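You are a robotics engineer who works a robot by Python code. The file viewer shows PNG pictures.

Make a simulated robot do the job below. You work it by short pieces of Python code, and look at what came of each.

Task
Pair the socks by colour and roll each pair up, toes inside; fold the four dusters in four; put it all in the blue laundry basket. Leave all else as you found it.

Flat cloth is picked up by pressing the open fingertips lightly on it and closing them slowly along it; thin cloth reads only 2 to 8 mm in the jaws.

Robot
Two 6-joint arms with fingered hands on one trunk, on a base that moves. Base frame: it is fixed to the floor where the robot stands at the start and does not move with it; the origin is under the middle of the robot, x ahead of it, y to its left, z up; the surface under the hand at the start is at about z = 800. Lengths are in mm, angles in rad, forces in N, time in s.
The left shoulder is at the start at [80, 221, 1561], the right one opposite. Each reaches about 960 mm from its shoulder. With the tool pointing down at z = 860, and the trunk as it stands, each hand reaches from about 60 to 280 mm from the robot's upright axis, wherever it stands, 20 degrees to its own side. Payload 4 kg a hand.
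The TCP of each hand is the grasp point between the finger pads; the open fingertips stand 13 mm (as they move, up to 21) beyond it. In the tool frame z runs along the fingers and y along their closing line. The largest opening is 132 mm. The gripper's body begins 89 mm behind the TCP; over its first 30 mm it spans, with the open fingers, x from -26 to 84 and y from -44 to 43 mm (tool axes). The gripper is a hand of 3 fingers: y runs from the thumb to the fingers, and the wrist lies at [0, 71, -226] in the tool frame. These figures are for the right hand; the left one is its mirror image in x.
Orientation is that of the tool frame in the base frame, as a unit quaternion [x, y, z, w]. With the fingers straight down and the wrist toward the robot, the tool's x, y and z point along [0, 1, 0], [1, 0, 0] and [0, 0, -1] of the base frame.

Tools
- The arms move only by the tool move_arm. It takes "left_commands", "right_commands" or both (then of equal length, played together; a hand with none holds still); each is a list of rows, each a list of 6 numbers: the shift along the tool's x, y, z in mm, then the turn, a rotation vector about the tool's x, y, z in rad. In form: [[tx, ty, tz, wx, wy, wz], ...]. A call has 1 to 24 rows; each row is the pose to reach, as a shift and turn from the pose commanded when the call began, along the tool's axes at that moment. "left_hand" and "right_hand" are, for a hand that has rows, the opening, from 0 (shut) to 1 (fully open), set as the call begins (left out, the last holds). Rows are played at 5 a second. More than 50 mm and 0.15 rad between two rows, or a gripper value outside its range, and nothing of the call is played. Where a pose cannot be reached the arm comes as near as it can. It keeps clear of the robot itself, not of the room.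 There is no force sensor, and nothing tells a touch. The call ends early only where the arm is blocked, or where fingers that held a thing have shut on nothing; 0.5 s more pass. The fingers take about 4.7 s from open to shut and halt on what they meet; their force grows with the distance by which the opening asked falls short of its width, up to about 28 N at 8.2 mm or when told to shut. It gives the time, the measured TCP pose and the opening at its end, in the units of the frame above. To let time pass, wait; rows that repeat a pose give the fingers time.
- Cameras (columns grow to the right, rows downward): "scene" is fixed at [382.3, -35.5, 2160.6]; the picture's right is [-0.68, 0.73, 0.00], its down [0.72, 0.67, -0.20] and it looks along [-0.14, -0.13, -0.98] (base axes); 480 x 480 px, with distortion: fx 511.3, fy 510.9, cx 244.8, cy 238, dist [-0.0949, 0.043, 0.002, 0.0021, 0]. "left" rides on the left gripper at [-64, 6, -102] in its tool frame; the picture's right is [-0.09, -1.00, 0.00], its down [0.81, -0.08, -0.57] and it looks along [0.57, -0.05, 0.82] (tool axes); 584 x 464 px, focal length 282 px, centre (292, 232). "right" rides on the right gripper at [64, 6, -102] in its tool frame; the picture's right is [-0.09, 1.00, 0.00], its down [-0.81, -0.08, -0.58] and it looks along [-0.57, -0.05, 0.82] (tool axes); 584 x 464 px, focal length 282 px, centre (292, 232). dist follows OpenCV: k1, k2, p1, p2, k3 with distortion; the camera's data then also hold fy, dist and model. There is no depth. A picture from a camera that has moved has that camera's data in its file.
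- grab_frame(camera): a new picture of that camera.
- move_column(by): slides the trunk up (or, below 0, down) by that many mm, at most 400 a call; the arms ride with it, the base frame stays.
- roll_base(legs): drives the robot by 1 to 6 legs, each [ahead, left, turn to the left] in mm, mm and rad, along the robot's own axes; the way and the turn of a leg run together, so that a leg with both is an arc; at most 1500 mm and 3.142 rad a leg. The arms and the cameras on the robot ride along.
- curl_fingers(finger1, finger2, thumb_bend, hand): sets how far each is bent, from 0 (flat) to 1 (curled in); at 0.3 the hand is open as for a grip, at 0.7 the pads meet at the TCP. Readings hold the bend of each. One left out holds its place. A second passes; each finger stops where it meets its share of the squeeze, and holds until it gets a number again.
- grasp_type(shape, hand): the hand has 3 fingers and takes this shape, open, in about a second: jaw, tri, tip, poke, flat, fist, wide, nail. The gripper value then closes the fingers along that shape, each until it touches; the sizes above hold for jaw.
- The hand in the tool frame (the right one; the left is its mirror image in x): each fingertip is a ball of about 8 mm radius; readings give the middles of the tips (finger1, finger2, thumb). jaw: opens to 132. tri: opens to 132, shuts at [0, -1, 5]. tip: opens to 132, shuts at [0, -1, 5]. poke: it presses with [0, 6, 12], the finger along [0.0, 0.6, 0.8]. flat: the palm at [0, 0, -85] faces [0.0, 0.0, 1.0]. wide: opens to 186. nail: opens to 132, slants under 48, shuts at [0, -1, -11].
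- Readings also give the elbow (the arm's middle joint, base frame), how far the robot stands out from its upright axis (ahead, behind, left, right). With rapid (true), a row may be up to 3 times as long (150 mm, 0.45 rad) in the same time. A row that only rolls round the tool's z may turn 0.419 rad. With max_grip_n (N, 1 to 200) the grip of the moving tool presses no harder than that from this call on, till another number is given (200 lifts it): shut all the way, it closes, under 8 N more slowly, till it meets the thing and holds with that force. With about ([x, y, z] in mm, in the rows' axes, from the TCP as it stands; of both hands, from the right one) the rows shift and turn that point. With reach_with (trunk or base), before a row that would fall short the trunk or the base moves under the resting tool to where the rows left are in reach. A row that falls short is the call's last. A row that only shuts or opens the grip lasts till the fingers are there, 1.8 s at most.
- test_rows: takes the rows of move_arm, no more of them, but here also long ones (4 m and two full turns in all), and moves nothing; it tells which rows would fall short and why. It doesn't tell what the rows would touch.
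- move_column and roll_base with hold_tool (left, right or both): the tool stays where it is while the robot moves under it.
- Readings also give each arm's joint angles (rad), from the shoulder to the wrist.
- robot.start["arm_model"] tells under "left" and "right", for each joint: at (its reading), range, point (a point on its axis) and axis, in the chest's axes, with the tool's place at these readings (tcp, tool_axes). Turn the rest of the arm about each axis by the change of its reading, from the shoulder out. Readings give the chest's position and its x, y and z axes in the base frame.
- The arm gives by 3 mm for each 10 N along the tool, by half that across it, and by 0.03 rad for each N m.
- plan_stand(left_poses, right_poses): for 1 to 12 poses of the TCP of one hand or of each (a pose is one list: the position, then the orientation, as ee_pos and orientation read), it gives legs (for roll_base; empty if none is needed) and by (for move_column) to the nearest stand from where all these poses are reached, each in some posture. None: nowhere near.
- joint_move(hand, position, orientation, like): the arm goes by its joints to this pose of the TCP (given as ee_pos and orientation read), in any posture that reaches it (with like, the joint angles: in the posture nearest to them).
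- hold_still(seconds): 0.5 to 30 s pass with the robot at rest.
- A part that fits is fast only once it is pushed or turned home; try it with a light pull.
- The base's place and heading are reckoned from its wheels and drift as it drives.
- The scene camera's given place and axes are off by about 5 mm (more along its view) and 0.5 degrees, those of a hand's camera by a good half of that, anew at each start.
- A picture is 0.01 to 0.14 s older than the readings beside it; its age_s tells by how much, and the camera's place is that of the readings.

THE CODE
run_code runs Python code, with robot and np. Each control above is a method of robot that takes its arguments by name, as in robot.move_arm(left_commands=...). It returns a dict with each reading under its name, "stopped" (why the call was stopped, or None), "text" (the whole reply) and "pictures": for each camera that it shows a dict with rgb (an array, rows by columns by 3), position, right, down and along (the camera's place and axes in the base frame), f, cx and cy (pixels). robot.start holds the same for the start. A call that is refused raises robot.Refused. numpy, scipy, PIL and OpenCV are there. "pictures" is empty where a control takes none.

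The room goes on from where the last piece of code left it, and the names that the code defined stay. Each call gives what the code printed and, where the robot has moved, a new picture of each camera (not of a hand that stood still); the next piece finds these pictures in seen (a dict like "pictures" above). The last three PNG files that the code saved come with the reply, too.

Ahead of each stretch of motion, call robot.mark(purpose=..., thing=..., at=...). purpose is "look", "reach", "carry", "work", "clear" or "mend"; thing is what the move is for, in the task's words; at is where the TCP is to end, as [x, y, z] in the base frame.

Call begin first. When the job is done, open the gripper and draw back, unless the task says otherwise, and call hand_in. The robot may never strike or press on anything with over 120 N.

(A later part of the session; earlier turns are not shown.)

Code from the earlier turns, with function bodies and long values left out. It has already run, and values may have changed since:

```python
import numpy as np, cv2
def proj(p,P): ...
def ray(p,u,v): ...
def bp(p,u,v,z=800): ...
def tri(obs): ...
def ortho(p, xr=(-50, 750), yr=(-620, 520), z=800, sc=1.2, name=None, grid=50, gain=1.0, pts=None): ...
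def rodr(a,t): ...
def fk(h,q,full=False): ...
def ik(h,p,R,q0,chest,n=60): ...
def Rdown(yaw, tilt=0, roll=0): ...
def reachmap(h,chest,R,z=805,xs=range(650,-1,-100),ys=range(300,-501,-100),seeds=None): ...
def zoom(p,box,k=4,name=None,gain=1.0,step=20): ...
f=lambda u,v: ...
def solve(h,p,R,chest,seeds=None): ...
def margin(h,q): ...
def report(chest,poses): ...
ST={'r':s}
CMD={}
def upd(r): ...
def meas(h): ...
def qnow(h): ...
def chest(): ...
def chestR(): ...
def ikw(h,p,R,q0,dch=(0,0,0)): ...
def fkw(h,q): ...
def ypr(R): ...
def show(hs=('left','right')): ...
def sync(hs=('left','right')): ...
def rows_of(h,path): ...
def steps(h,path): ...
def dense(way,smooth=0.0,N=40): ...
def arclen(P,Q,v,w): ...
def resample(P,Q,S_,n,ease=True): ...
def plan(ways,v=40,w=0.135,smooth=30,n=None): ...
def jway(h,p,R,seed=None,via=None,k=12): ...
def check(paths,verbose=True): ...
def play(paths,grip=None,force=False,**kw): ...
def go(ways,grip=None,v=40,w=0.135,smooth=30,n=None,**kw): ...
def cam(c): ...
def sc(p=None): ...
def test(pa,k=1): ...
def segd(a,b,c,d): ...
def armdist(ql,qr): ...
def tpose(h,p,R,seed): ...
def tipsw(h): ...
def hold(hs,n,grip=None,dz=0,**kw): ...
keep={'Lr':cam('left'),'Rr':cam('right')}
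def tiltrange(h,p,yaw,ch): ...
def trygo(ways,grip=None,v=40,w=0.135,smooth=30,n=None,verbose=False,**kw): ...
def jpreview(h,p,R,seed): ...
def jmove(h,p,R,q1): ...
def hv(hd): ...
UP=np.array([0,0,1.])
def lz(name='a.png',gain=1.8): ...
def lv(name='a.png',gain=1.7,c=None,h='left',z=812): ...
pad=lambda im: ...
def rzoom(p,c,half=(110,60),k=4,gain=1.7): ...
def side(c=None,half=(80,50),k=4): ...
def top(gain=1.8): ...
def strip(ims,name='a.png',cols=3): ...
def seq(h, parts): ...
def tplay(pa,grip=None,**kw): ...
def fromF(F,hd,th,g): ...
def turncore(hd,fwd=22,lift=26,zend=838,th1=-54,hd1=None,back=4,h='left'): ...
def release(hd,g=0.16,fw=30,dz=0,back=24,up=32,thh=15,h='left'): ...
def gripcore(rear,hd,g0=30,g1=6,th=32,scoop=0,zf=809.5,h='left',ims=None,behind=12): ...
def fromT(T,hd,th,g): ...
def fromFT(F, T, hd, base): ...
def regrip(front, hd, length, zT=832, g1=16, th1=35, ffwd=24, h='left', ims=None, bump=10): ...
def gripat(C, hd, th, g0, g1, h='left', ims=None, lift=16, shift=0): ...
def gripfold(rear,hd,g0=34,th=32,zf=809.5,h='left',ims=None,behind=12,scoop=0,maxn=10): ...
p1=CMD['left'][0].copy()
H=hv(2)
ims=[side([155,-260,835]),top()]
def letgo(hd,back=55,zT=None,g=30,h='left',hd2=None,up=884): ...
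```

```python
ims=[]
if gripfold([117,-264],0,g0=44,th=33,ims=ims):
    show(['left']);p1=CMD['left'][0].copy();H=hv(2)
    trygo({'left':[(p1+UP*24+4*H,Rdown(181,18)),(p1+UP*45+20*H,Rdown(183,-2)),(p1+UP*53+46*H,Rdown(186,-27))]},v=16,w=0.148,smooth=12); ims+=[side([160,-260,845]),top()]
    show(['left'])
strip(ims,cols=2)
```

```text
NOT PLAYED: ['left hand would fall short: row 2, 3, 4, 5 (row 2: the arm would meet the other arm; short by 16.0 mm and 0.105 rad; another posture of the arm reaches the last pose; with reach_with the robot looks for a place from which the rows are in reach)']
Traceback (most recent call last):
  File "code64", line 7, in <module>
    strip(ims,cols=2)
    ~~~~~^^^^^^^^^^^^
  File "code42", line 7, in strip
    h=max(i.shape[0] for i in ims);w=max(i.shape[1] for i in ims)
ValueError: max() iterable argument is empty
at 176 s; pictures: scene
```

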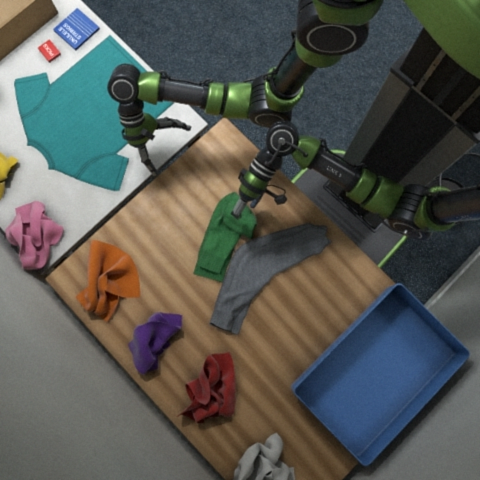

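```python
robot.mark(purpose='clear',thing='green socks',at=[285,-590,868])
trygo({'right':[([285,-590,868],Rdown(-172,-2,-32))]},verbose=True); print(ST['r']['right_elbow'])
robot.mark(purpose='work',thing='green socks, roll from the toes',at=[212,-260,850])
def side(c=None,half=(64,40),k=5):
    c=meas('left')[0] if c is None else c
    return rzoom(cam('right'),np.array(c)+[10,0,0],half,k)
ims=[]
if gripfold([117,-264],0,g0=44,th=33,ims=ims):
    show(['left']);p1=CMD['left'][0].copy();H=hv(2)
    trygo({'left':[(p1+UP*24+4*H,Rdown(181,18)),(p1+UP*45+20*H,Rdown(183,-2)),(p1+UP*53+46*H,Rdown(186,-27))]},v=16,w=0.148,smooth=12); ims+=[side([160,-260,845]),top()]
    show(['left']); strip(ims,cols=2)
```

```text
right n 5 err 0.0@3 margin 0.21 dq 0.15 step 37 0.044 zmin 866 wrist xmax 238 ymax -649 zmin 1062 qend [0.87, 0.48, 1.09, 0.83, -1.59, 2.36]
[17.0, -453.0, 1095.0]
t 181.8 stopped None chest [-191.8, -77.7, 1411.4]
left [ 122.2 -264.7  819.4] [-180.    32.9    0. ] cmd [ 122.2 -264.   818.9] gap 0.5 q [-1.44, 0.1, 1.37, -1.28, -1.42, -1.51] tips [[-11.6, 5.0, 6.7], [12.8, 4.5, 6.5], [-0.1, -18.1, 4.8]]
t 184.3 stopped None chest [-190.6, -77.9, 1411.4]
left [ 168.5 -263.1  871.1] [-174.3  -26.9   -0. ] cmd [ 168.2 -262.4  871.9] gap 0.8 q [-0.9, 0.37, 1.4, -0.19, -1.64, -2.16] tips [[-13.1, 6.7, 7.3], [12.1, 6.5, 5.9], [0.5, -13.9, 4.3]]
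at 184 s; pictures: scene, right, left, a.png
```

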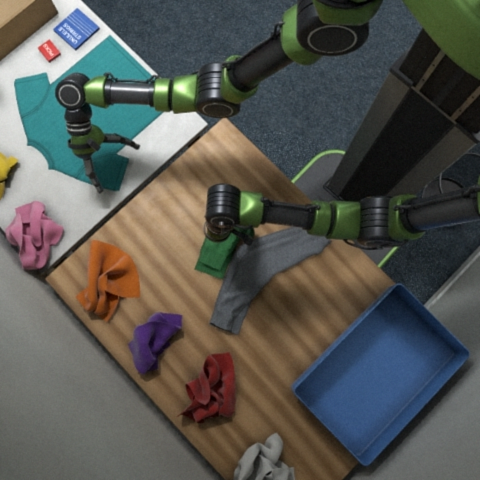

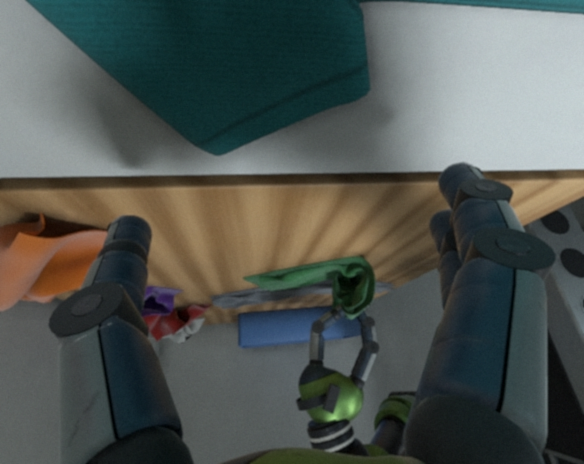

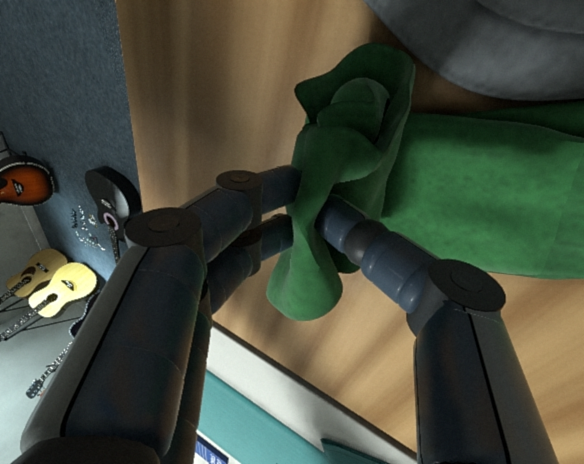

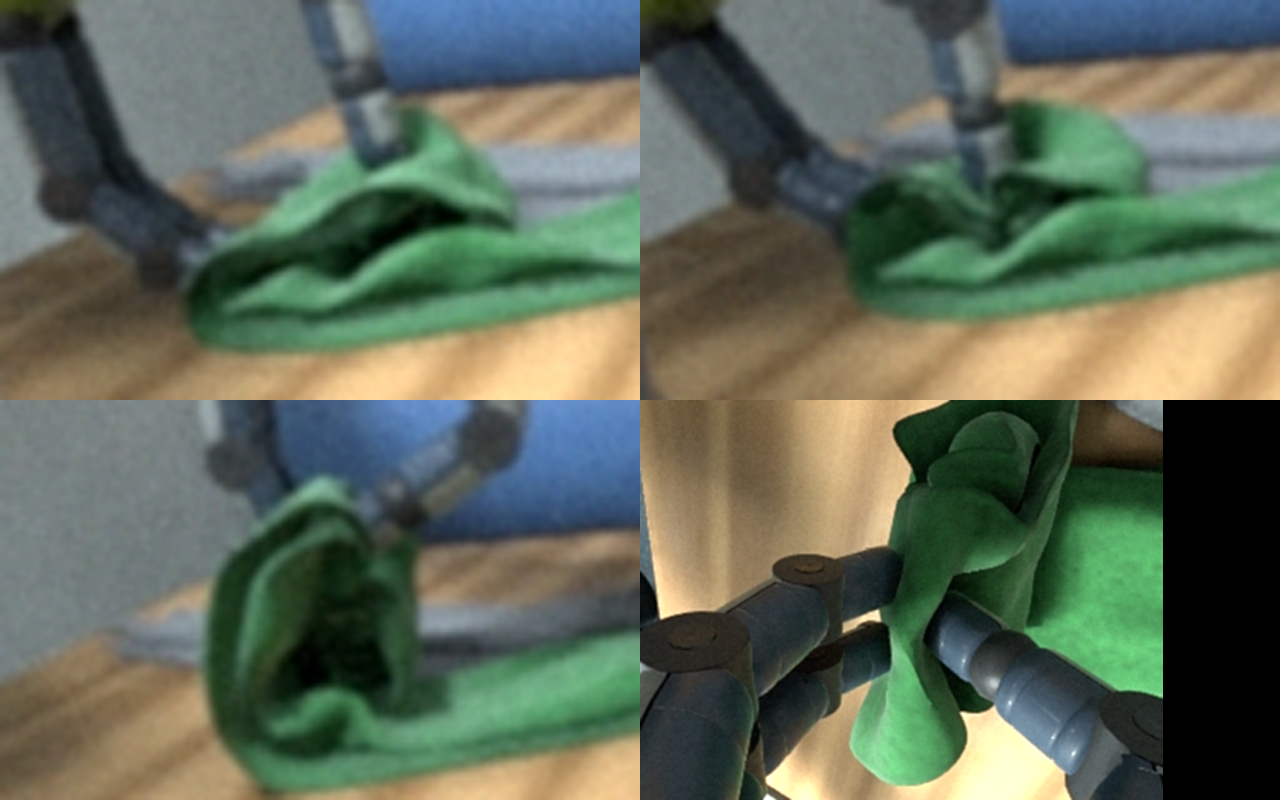

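```python
r=upd(robot.roll_base(legs=[[80,0,0]],hold_tool='left')); sync(); print([l for l in r['text'].split('\n') if l.startswith(('robot','cut','stop'))]); show(['left'])
p1=CMD['left'][0].copy()
trygo({'left':[(p1+[20,-3,-5],Rdown(187,-42)),(p1+[38,-6,-13],Rdown(188,-53)),(p1+[52,-8,-25],Rdown(189,-60))]},v=12,w=0.148,smooth=10); show(['left']); ims=[side([190,-260,835]),top()]
strip(ims,cols=2)
```

```text
['robot x, y, heading: [-112.5, -74.3, -0.011]']
t 190.9 stopped None chest [-109.2, -78.2, 1411.4]
left [ 170.2 -263.4  871.2] [-174.3  -26.9   -0. ] cmd [ 170.2 -263.4  871.2] gap 0.8 q [-1.03, 0.24, 1.58, -0.21, -1.72, -2.05] tips [[-13.1, 6.7, 7.3], [12.1, 6.5, 5.9], [0.5, -13.9, 4.3]]
t 192.7 stopped None chest [-108.9, -78.2, 1411.4]
left [ 222.2 -271.8  846.3] [-171.2  -59.8    0.2] cmd [ 222.2 -271.4  846.2] gap 0.8 q [-0.76, 0.56, 0.84, 0.28, -1.62, -2.24] tips [[-13.1, 6.7, 7.3], [11.8, 7.2, 7.6], [-0.3, -13.6, 3.9]]
at 193 s; pictures: scene, right, left, a.png
```

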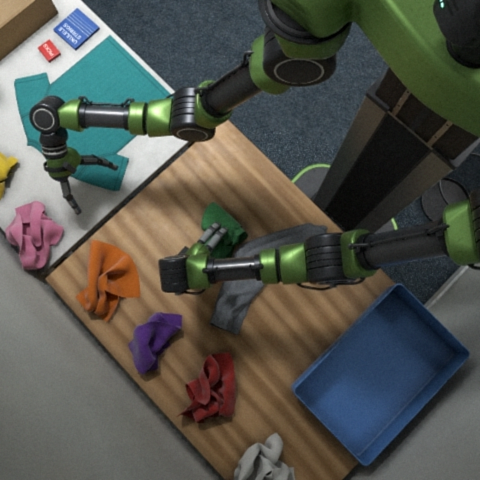

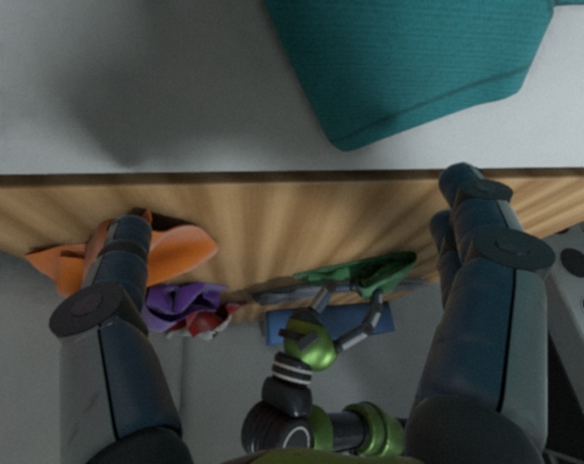

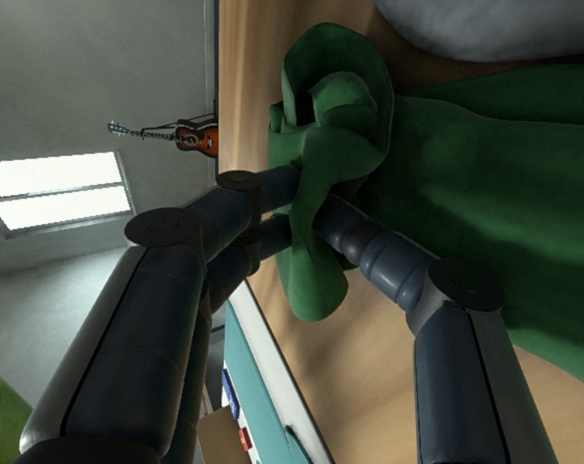

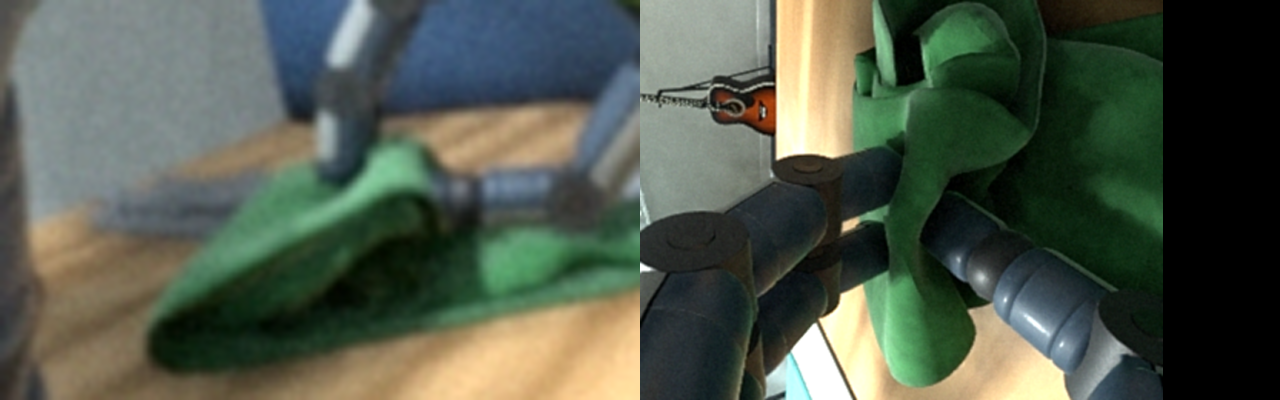

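```python
letgo(9,back=65,zT=830,hd2=10); show(['left'])
keep['c8']=lv('b.png',z=822); strip([side([190,-255,825]),ortho(sc(),xr=(100,370),yr=(-380,-120),z=820,sc=1.5,gain=1.3)])
```

```text
t 196.5 stopped None chest [-109.8, -78.2, 1411.4]
left [ 174.6 -279.2  884.5] [-169.8   20.1    0.2] cmd [ 174.6 -279.1  884. ] gap 35.5 q [-1.43, 0.19, 1.56, -1.06, -1.69, -1.7] tips [[-11.7, 25.1, 5.8], [12.2, 24.9, 5.0], [0.2, -26.6, 4.4]]
at 197 s; pictures: scene, left, b.png, a.png
```

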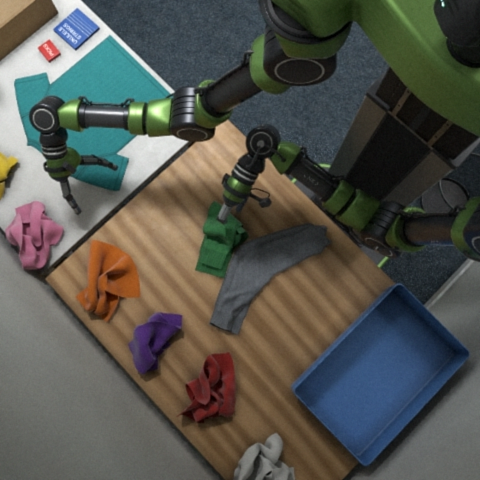

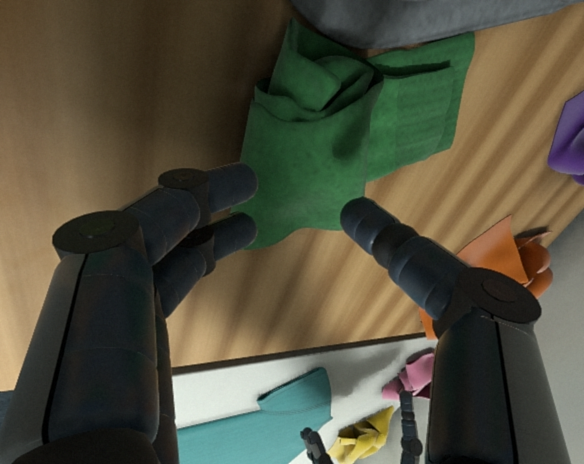

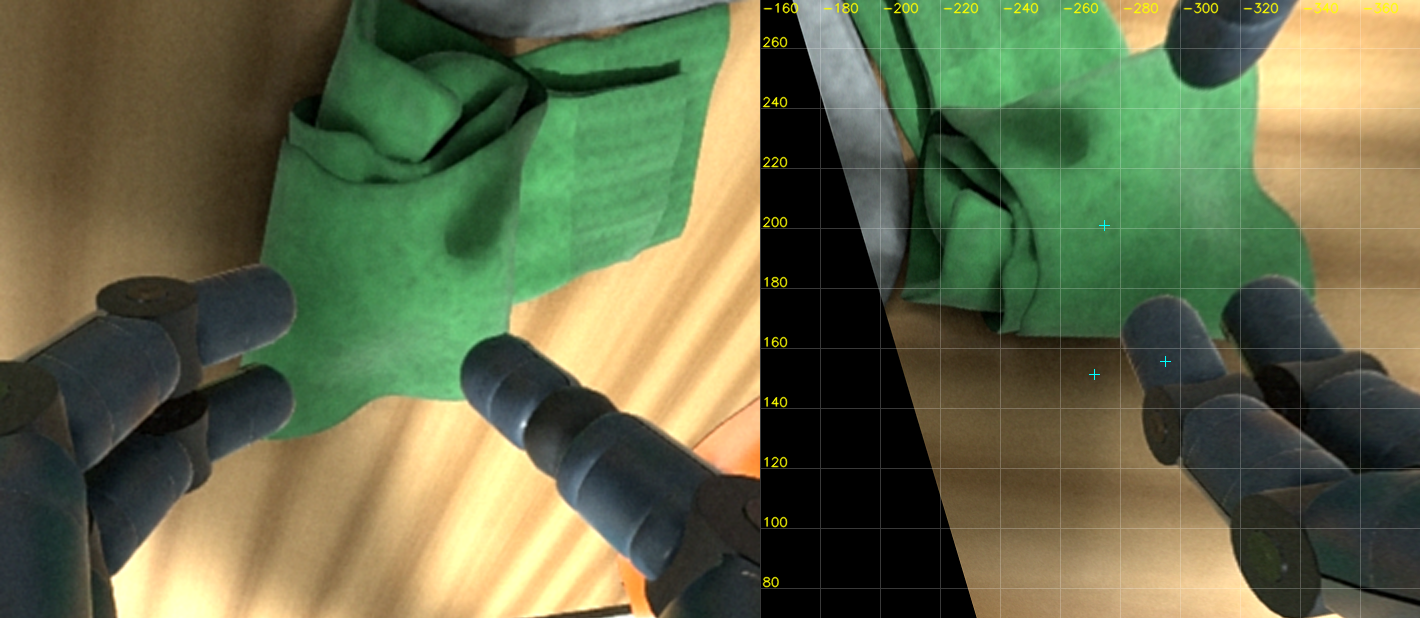

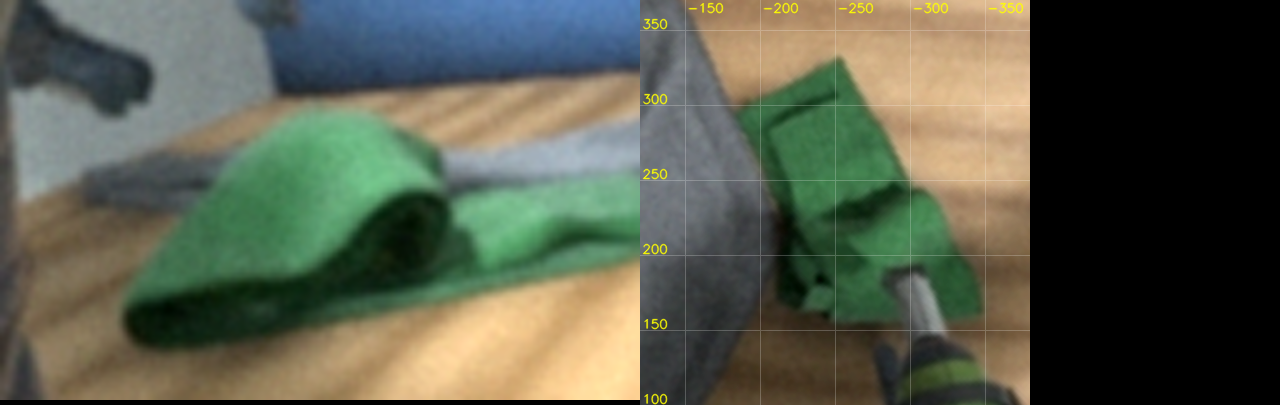

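```python
ims=[]
if gripfold([163,-274],3,g0=48,th=33,ims=ims):
    show(['left']);p1=CMD['left'][0].copy();H=hv(8)
    trygo({'left':[(p1+UP*24+4*H,Rdown(185,18)),(p1+UP*46+20*H,Rdown(188,-2)),(p1+UP*55+46*H,Rdown(191,-27))]},v=16,w=0.148,smooth=12); ims+=[side([210,-260,845]),top()]
    show(['left']); strip(ims,cols=2)
```

```text
t 200.7 stopped None chest [-110.5, -78.0, 1411.4]
left [ 167.6 -274.3  820.1] [-176.8   33.1    0.2] cmd [ 168.2 -273.7  818.9] gap 5.5 q [-1.53, 0.14, 1.32, -1.28, -1.56, -1.46] tips [[-12.1, 8.3, 7.1], [12.0, 7.6, 6.1], [-0.5, -21.4, 6.4]]
t 203.1 stopped None chest [-109.3, -78.1, 1411.4]
left [ 213.5 -267.5  874.2] [-169.1  -26.7    0.3] cmd [ 213.8 -267.3  873.9] gap 5.8 q [-0.96, 0.3, 1.5, -0.21, -1.7, -2.02] tips [[-12.5, 7.5, 6.5], [12.6, 6.4, 5.6], [0.5, -19.0, 4.0]]
at 203 s; pictures: scene, left, a.png
```

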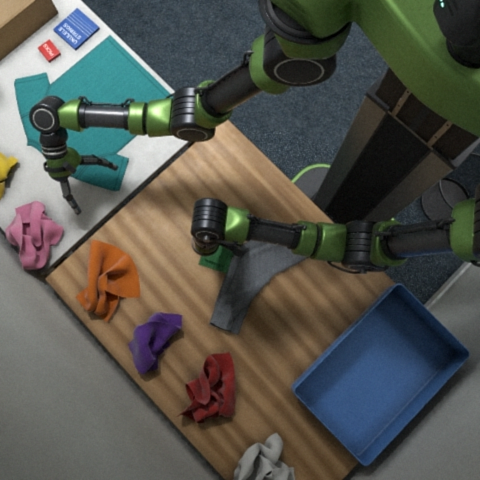

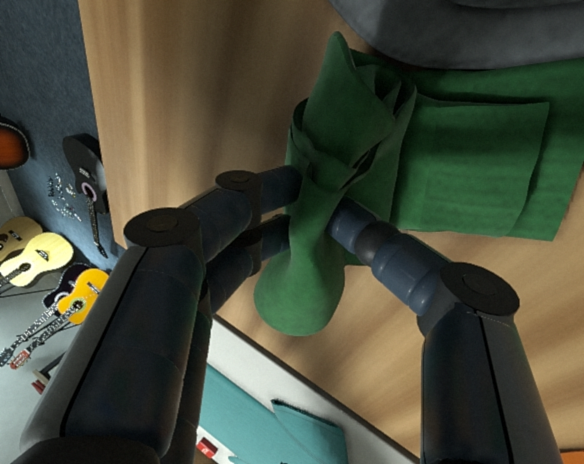

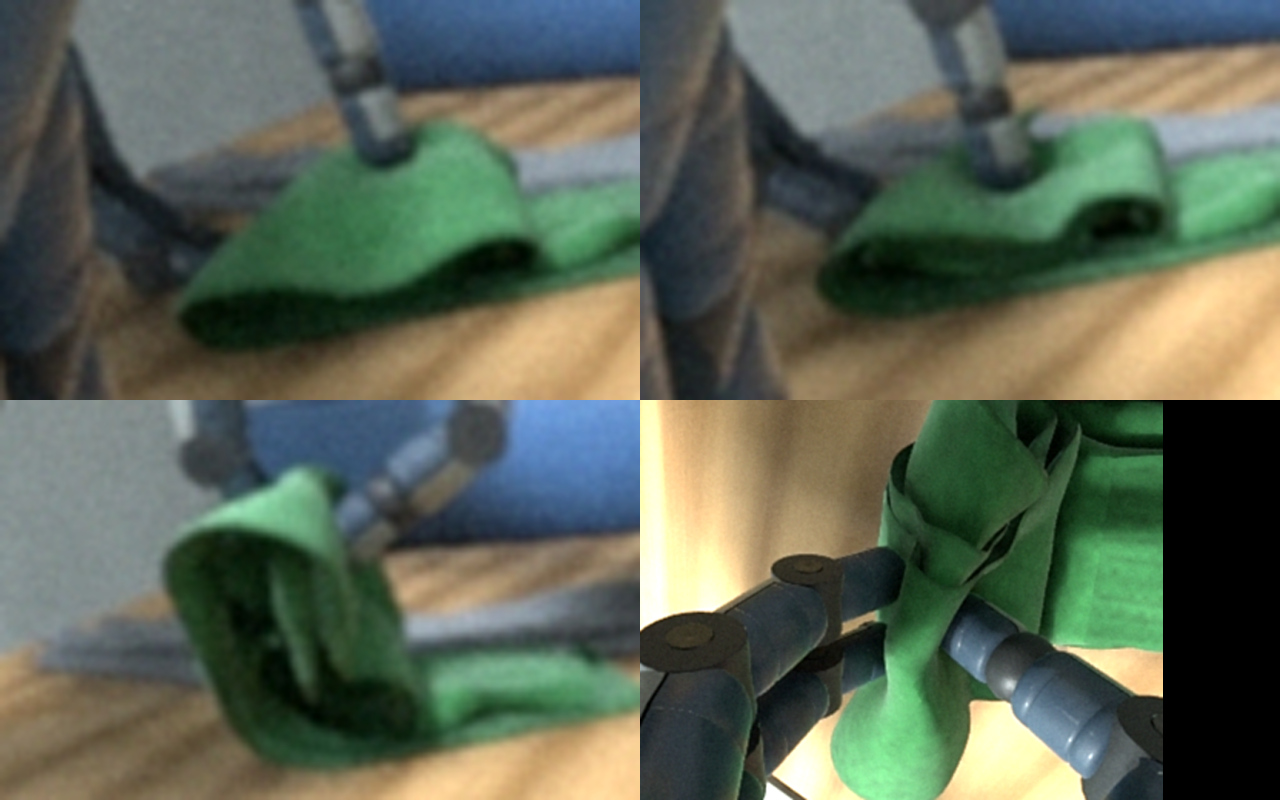

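```python
p1=CMD['left'][0].copy()
trygo({'left':[(p1+[20,1,-5],Rdown(192,-42)),(p1+[37,2,-13],Rdown(193,-53)),(p1+[50,2,-26],Rdown(194,-60))]},v=12,w=0.148,smooth=10); show(['left']); ims=[side([240,-260,835]),top()]
letgo(14,back=50,zT=830,hd2=14,up=890); show(['left'])
keep['c9']=lv('b.png',z=826); ims+=[side([240,-255,825]),ortho(sc(),xr=(100,370),yr=(-380,-120),z=820,sc=1.5,gain=1.3)]
strip(ims,cols=2)
```

```text
t 204.9 stopped None chest [-108.8, -78.2, 1411.4]
left [ 264.  -265.5  847.8] [-1.66e+02 -6.03e+01 -1.00e-01] cmd [ 263.8 -265.3  847.9] gap 5.5 q [-0.68, 0.65, 0.7, 0.28, -1.56, -2.24] tips [[-12.5, 7.5, 6.5], [12.6, 6.4, 5.6], [-0.4, -19.0, 3.8]]
t 208.7 stopped None chest [-109.7, -78.2, 1411.4]
left [ 233.8 -272.3  890.6] [-1.66e+02  2.01e+01 -1.00e-01] cmd [ 234.3 -272.5  890. ] gap 33.5 q [-1.3, 0.23, 1.52, -1.05, -1.64, -1.74] tips [[-12.2, 24.7, 5.5], [12.2, 25.4, 4.8], [0.1, -26.8, 4.4]]
at 209 s; pictures: scene, left, b.png, a.png
```

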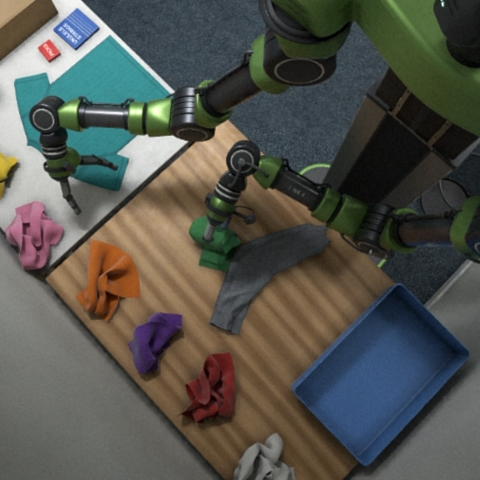

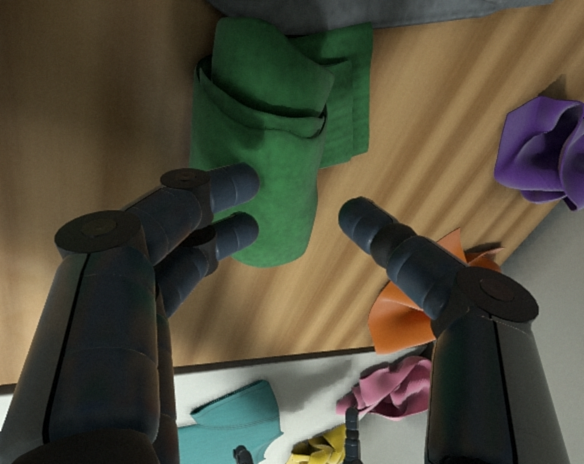

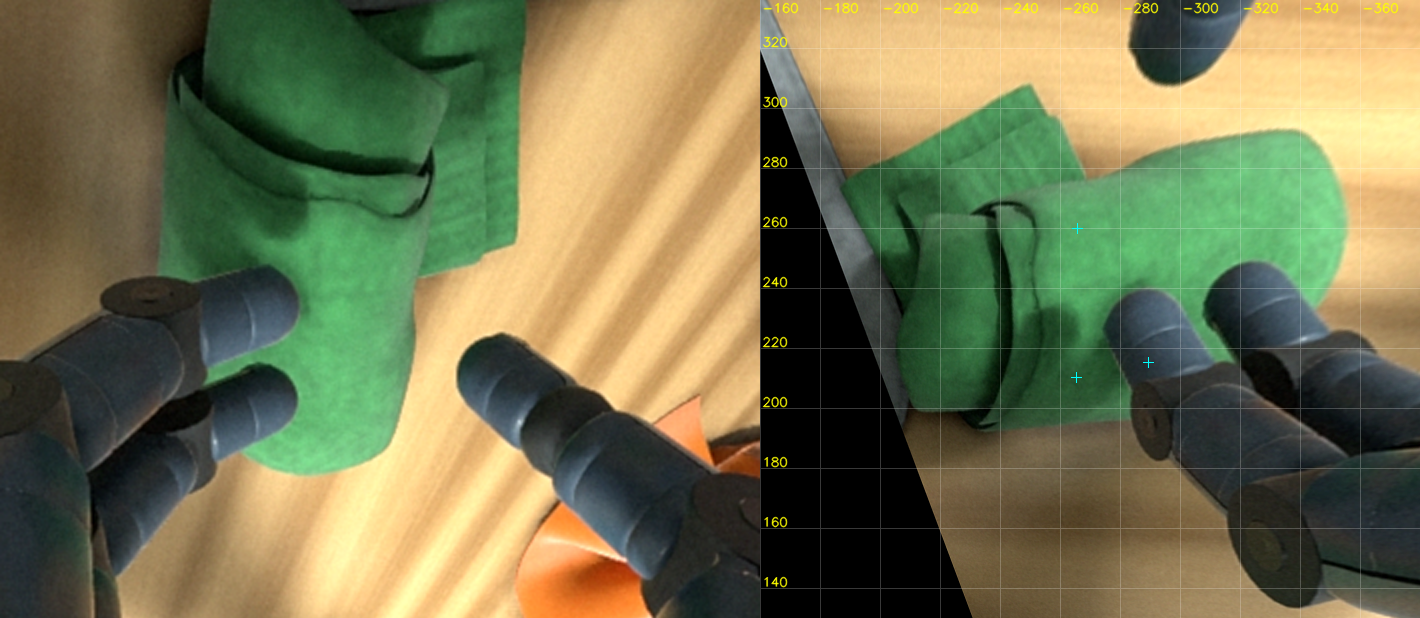

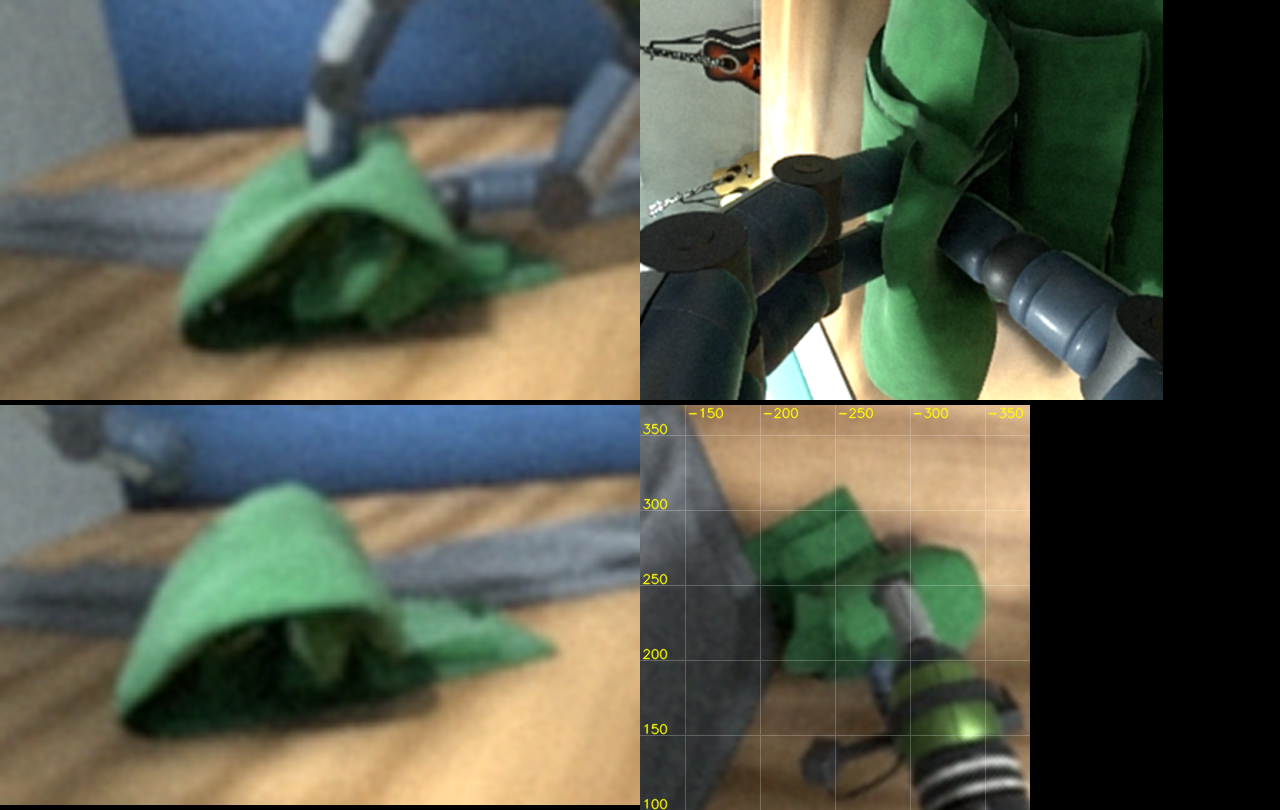

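```python
robot.mark(purpose='reach',thing='green sock roll',at=[231,-256,816])
R0=Rdown(194,3);p0=np.array([231,-256,816.5])
pa=seq('left',[('rows',[([233,-268,892],Rdown(194,14)),([232,-263,892],Rdown(194,8)),([231,-259,890],R0),([231,-257,886],R0),([231,-256,880],R0),([231,-256,872],R0),([231,-256,862],R0),([231,-256,850],R0),([231,-256,837],R0),([231,-256,825],R0),(p0,R0)])])
tplay({'left':pa},{'left':90/132}); show(['left']); ims=[side([230,-260,835]),top()]
play({'left':[(p0+UP*z,R0) for z in np.linspace(0,2,11)]},{'left':20/132}); show(['left']); ims+=[side([230,-260,835])]
robot.mark(purpose='carry',thing='green sock roll',at=[115,300,835])
trygo({'left':[(p0+[0,-3,30],R0),(p0+[8,10,120],Rdown(200,5))]},v=25); show(['left']); ims+=[side([230,-250,930]),top()]
strip(ims)
```

```text
t 211.3 stopped None chest [-109.6, -78.1, 1411.4]
left [ 230.9 -255.7  816.8] [-165.9    2.9    0. ] cmd [ 231.  -256.   816.5] gap 90.5 q [-1.16, 0.2, 1.44, -0.74, -1.52, -1.74] tips [[-11.9, 53.2, 5.5], [12.1, 53.2, 5.2], [-0.2, -54.1, 3.8]]
t 214.9 stopped None chest [-109.7, -78.1, 1411.4]
left [ 231.1 -255.7  818.6] [-1.658e+02  2.800e+00  1.000e-01] cmd [ 231.  -256.   818.5] gap 18.5 q [-1.16, 0.2, 1.45, -0.74, -1.52, -1.74] tips [[-11.6, 16.3, 5.2], [11.2, 16.5, 4.7], [-0.3, -19.3, 4.0]]
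t 216.8 stopped None chest [-109.6, -78.2, 1411.4]
left [ 238.9 -246.4  936.9] [-1.599e+02  5.000e+00  1.000e-01] cmd [ 239.  -246.   936.5] gap 18.5 q [-1.15, 0.25, 1.73, -0.81, -1.81, -1.9] tips [[-11.6, 16.3, 5.2], [11.2, 16.5, 4.7], [-0.3, -19.3, 4.0]]
at 217 s; pictures: scene, left, a.png
```

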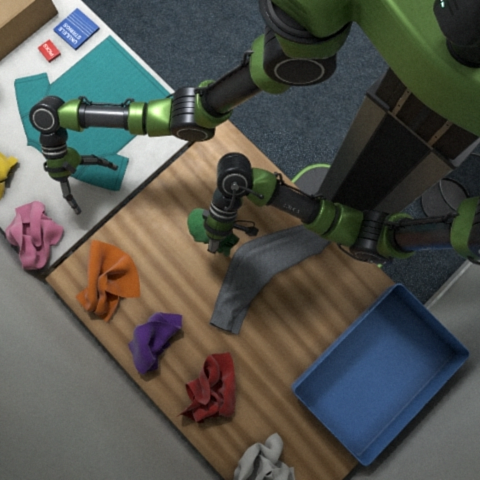

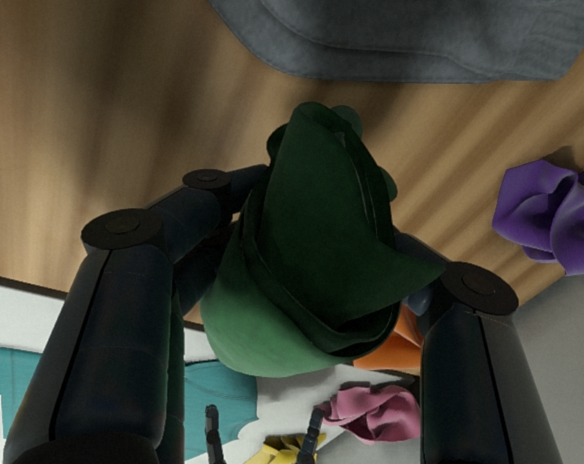

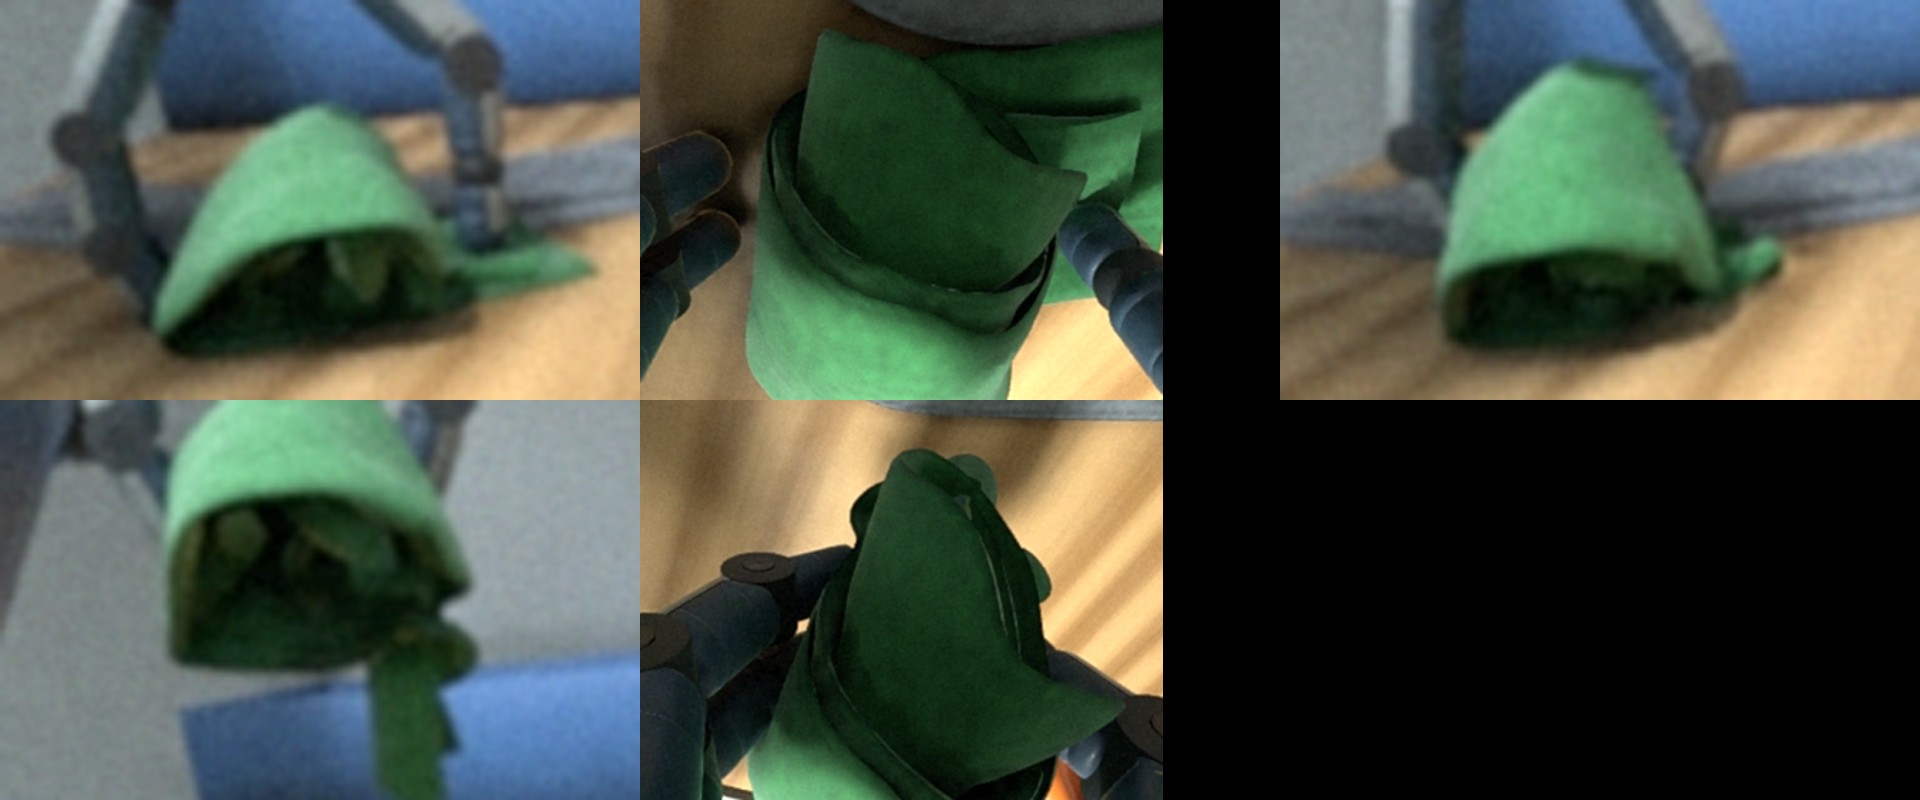

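```python
robot.mark(purpose='work',thing='green socks, wind in the cuff',at=[262,-285,838])
H=hv(16);b=np.array([222,-297,0.])
trygo({'left':[(b+52*H+UP*885,Rdown(196,5)),(b+38*H+UP*856,Rdown(196,2)),(b+8*H+UP*828,Rdown(196,0)),(b+UP*823,Rdown(196,-3))]},v=20,smooth=16); ims=[side([230,-290,835]),top()]
trygo({'left':[(b+10*H+UP*830,Rdown(196,-25)),(b+28*H+UP*838,Rdown(196,-54))]},v=14,w=0.148,smooth=10); ims+=[side([245,-290,835])]
show(['left']); strip(ims)
```

```text
t 221.4 stopped None chest [-108.8, -78.3, 1411.4]
left [ 248.4 -289.3  838.1] [-164.   -54.1   -0. ] cmd [ 248.9 -289.3  838. ] gap 17.5 q [-0.76, 0.58, 0.83, 0.21, -1.54, -2.12] tips [[-11.6, 16.3, 5.2], [11.2, 16.5, 4.7], [0.4, -18.7, 3.4]]
at 221 s; pictures: scene, left, a.png
```

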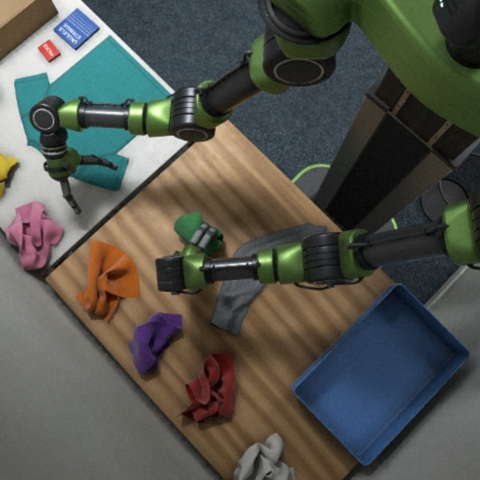

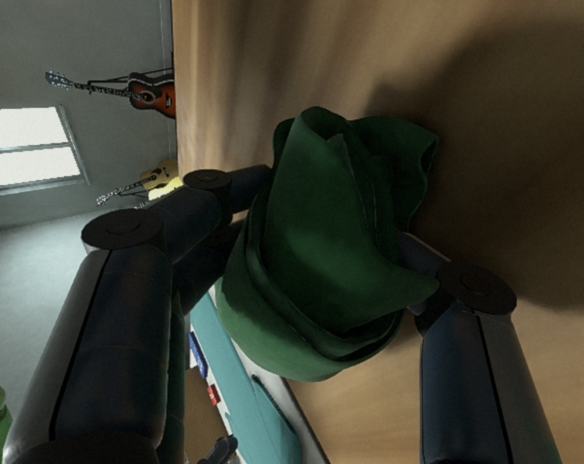

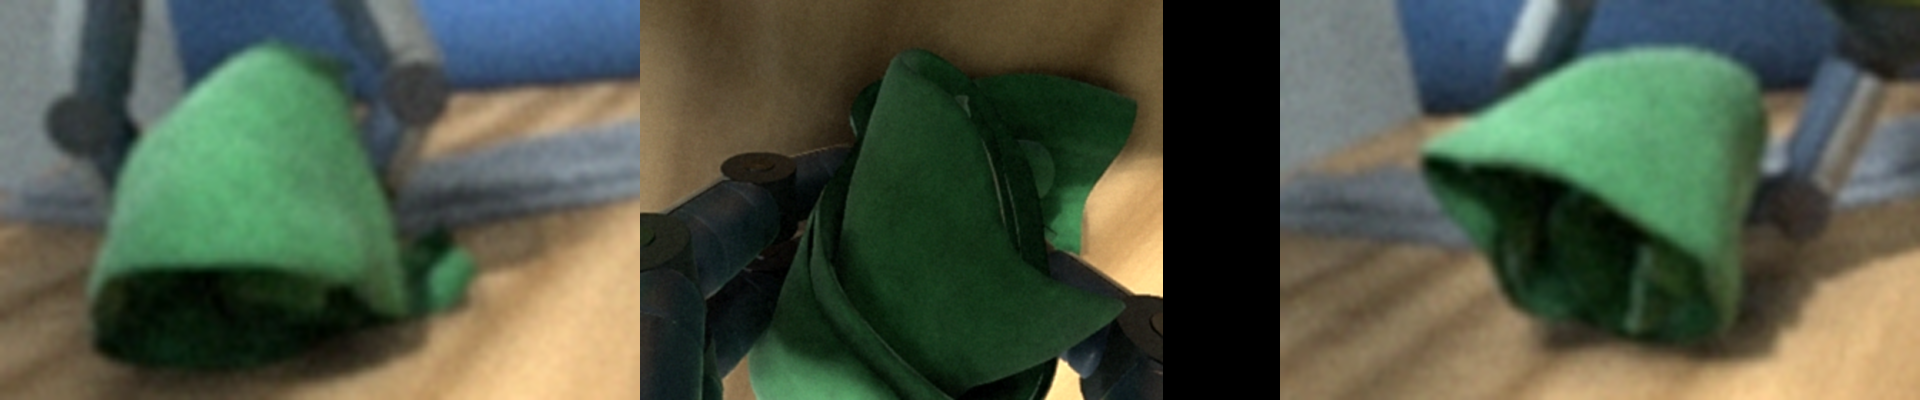

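```python
T0=tipsw('left')[2];H=hv(16);print(T0)
rows=[fromT(np.r_[(T0+dx*H)[:2],z],16,th,g) for dx,z,th,g in [(3,821,-54,21),(9,820,-54,27),(16,819,-53,32),(25,819,-52,38),(34,819,-51,43),(44,819,-49,49),(54,819,-47,54),(64,819,-44,56),(74,820,-41,56),(82,822,-38,56)]]
tplay({'left':rows},{'left':56/132}); show(['left']); print(tipsw('left'))
strip([side([275,-285,835]),top()],cols=2)
```

```text
[ 256.39798452 -287.4195196   820.95631203]
t 224.0 stopped None chest [-108.9, -78.3, 1411.4]
left [ 309.2 -272.4  848.1] [-164.1  -38.2    0.2] cmd [ 309.6 -272.2  847.9] gap 56.0 q [-0.75, 0.56, 0.99, -0.03, -1.53, -2.11] tips [[-12.2, 36.2, 5.1], [12.2, 35.9, 5.2], [-0.4, -38.3, 3.8]]
[array([ 275.45124197, -269.320057  ,  866.45280041]), array([ 282.33262153, -292.73087147,  866.25184948]), array([ 335.78130741, -264.44782361,  821.42253784])]
at 224 s; pictures: scene, left, a.png
```

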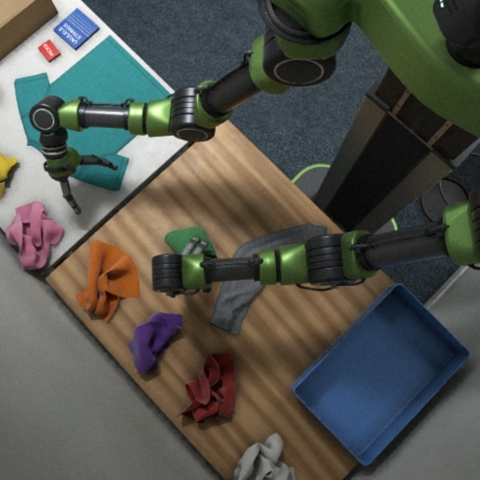

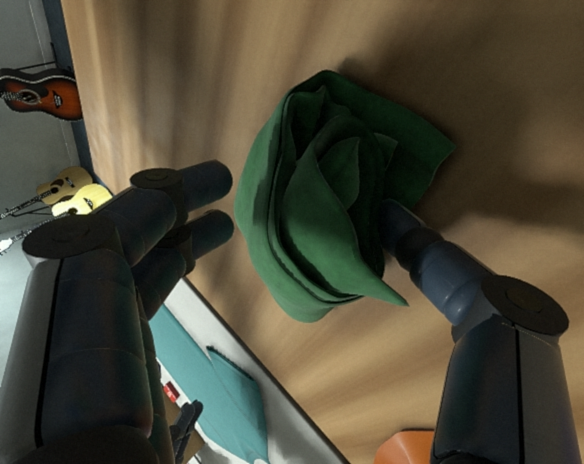

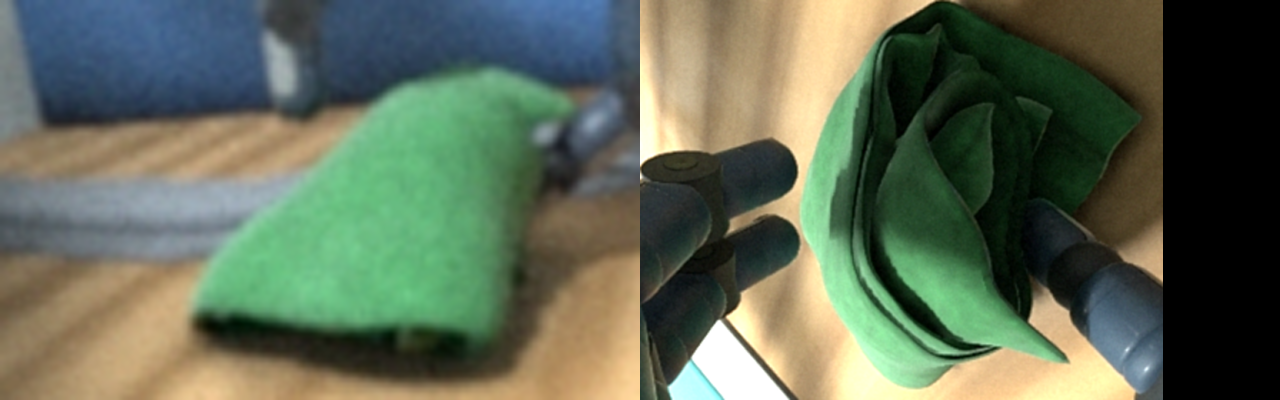

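```python
T0=tipsw('left')[2];H=hv(16)
rows=[fromT(np.r_[(T0+dx*H)[:2],z],16,th,g) for dx,z,th,g in [(9,820,-36,60),(19,821,-32,65),(27,828,-26,70),(31,845,-18,76),(28,868,-10,81),(20,885,-2,87),(8,892,3,90)]]
tplay({'left':rows},{'left':90/132}); show(['left'])
keep['c10']=lv('b.png',z=822); strip([side([300,-285,825]),ortho(sc(),xr=(170,440),yr=(-430,-170),z=820,sc=1.5,gain=1.3)])
```

```text
t 226.4 stopped None chest [-109.2, -78.4, 1411.4]
left [ 291.8 -277.4  893.2] [-164.1    2.9   -0. ] cmd [ 291.4 -277.2  893.2] gap 90.0 q [-1.07, 0.35, 1.46, -0.73, -1.6, -1.89] tips [[-11.8, 53.0, 5.1], [11.4, 52.3, 5.4], [-0.6, -53.7, 4.1]]
at 226 s; pictures: scene, left, b.png, a.png
```

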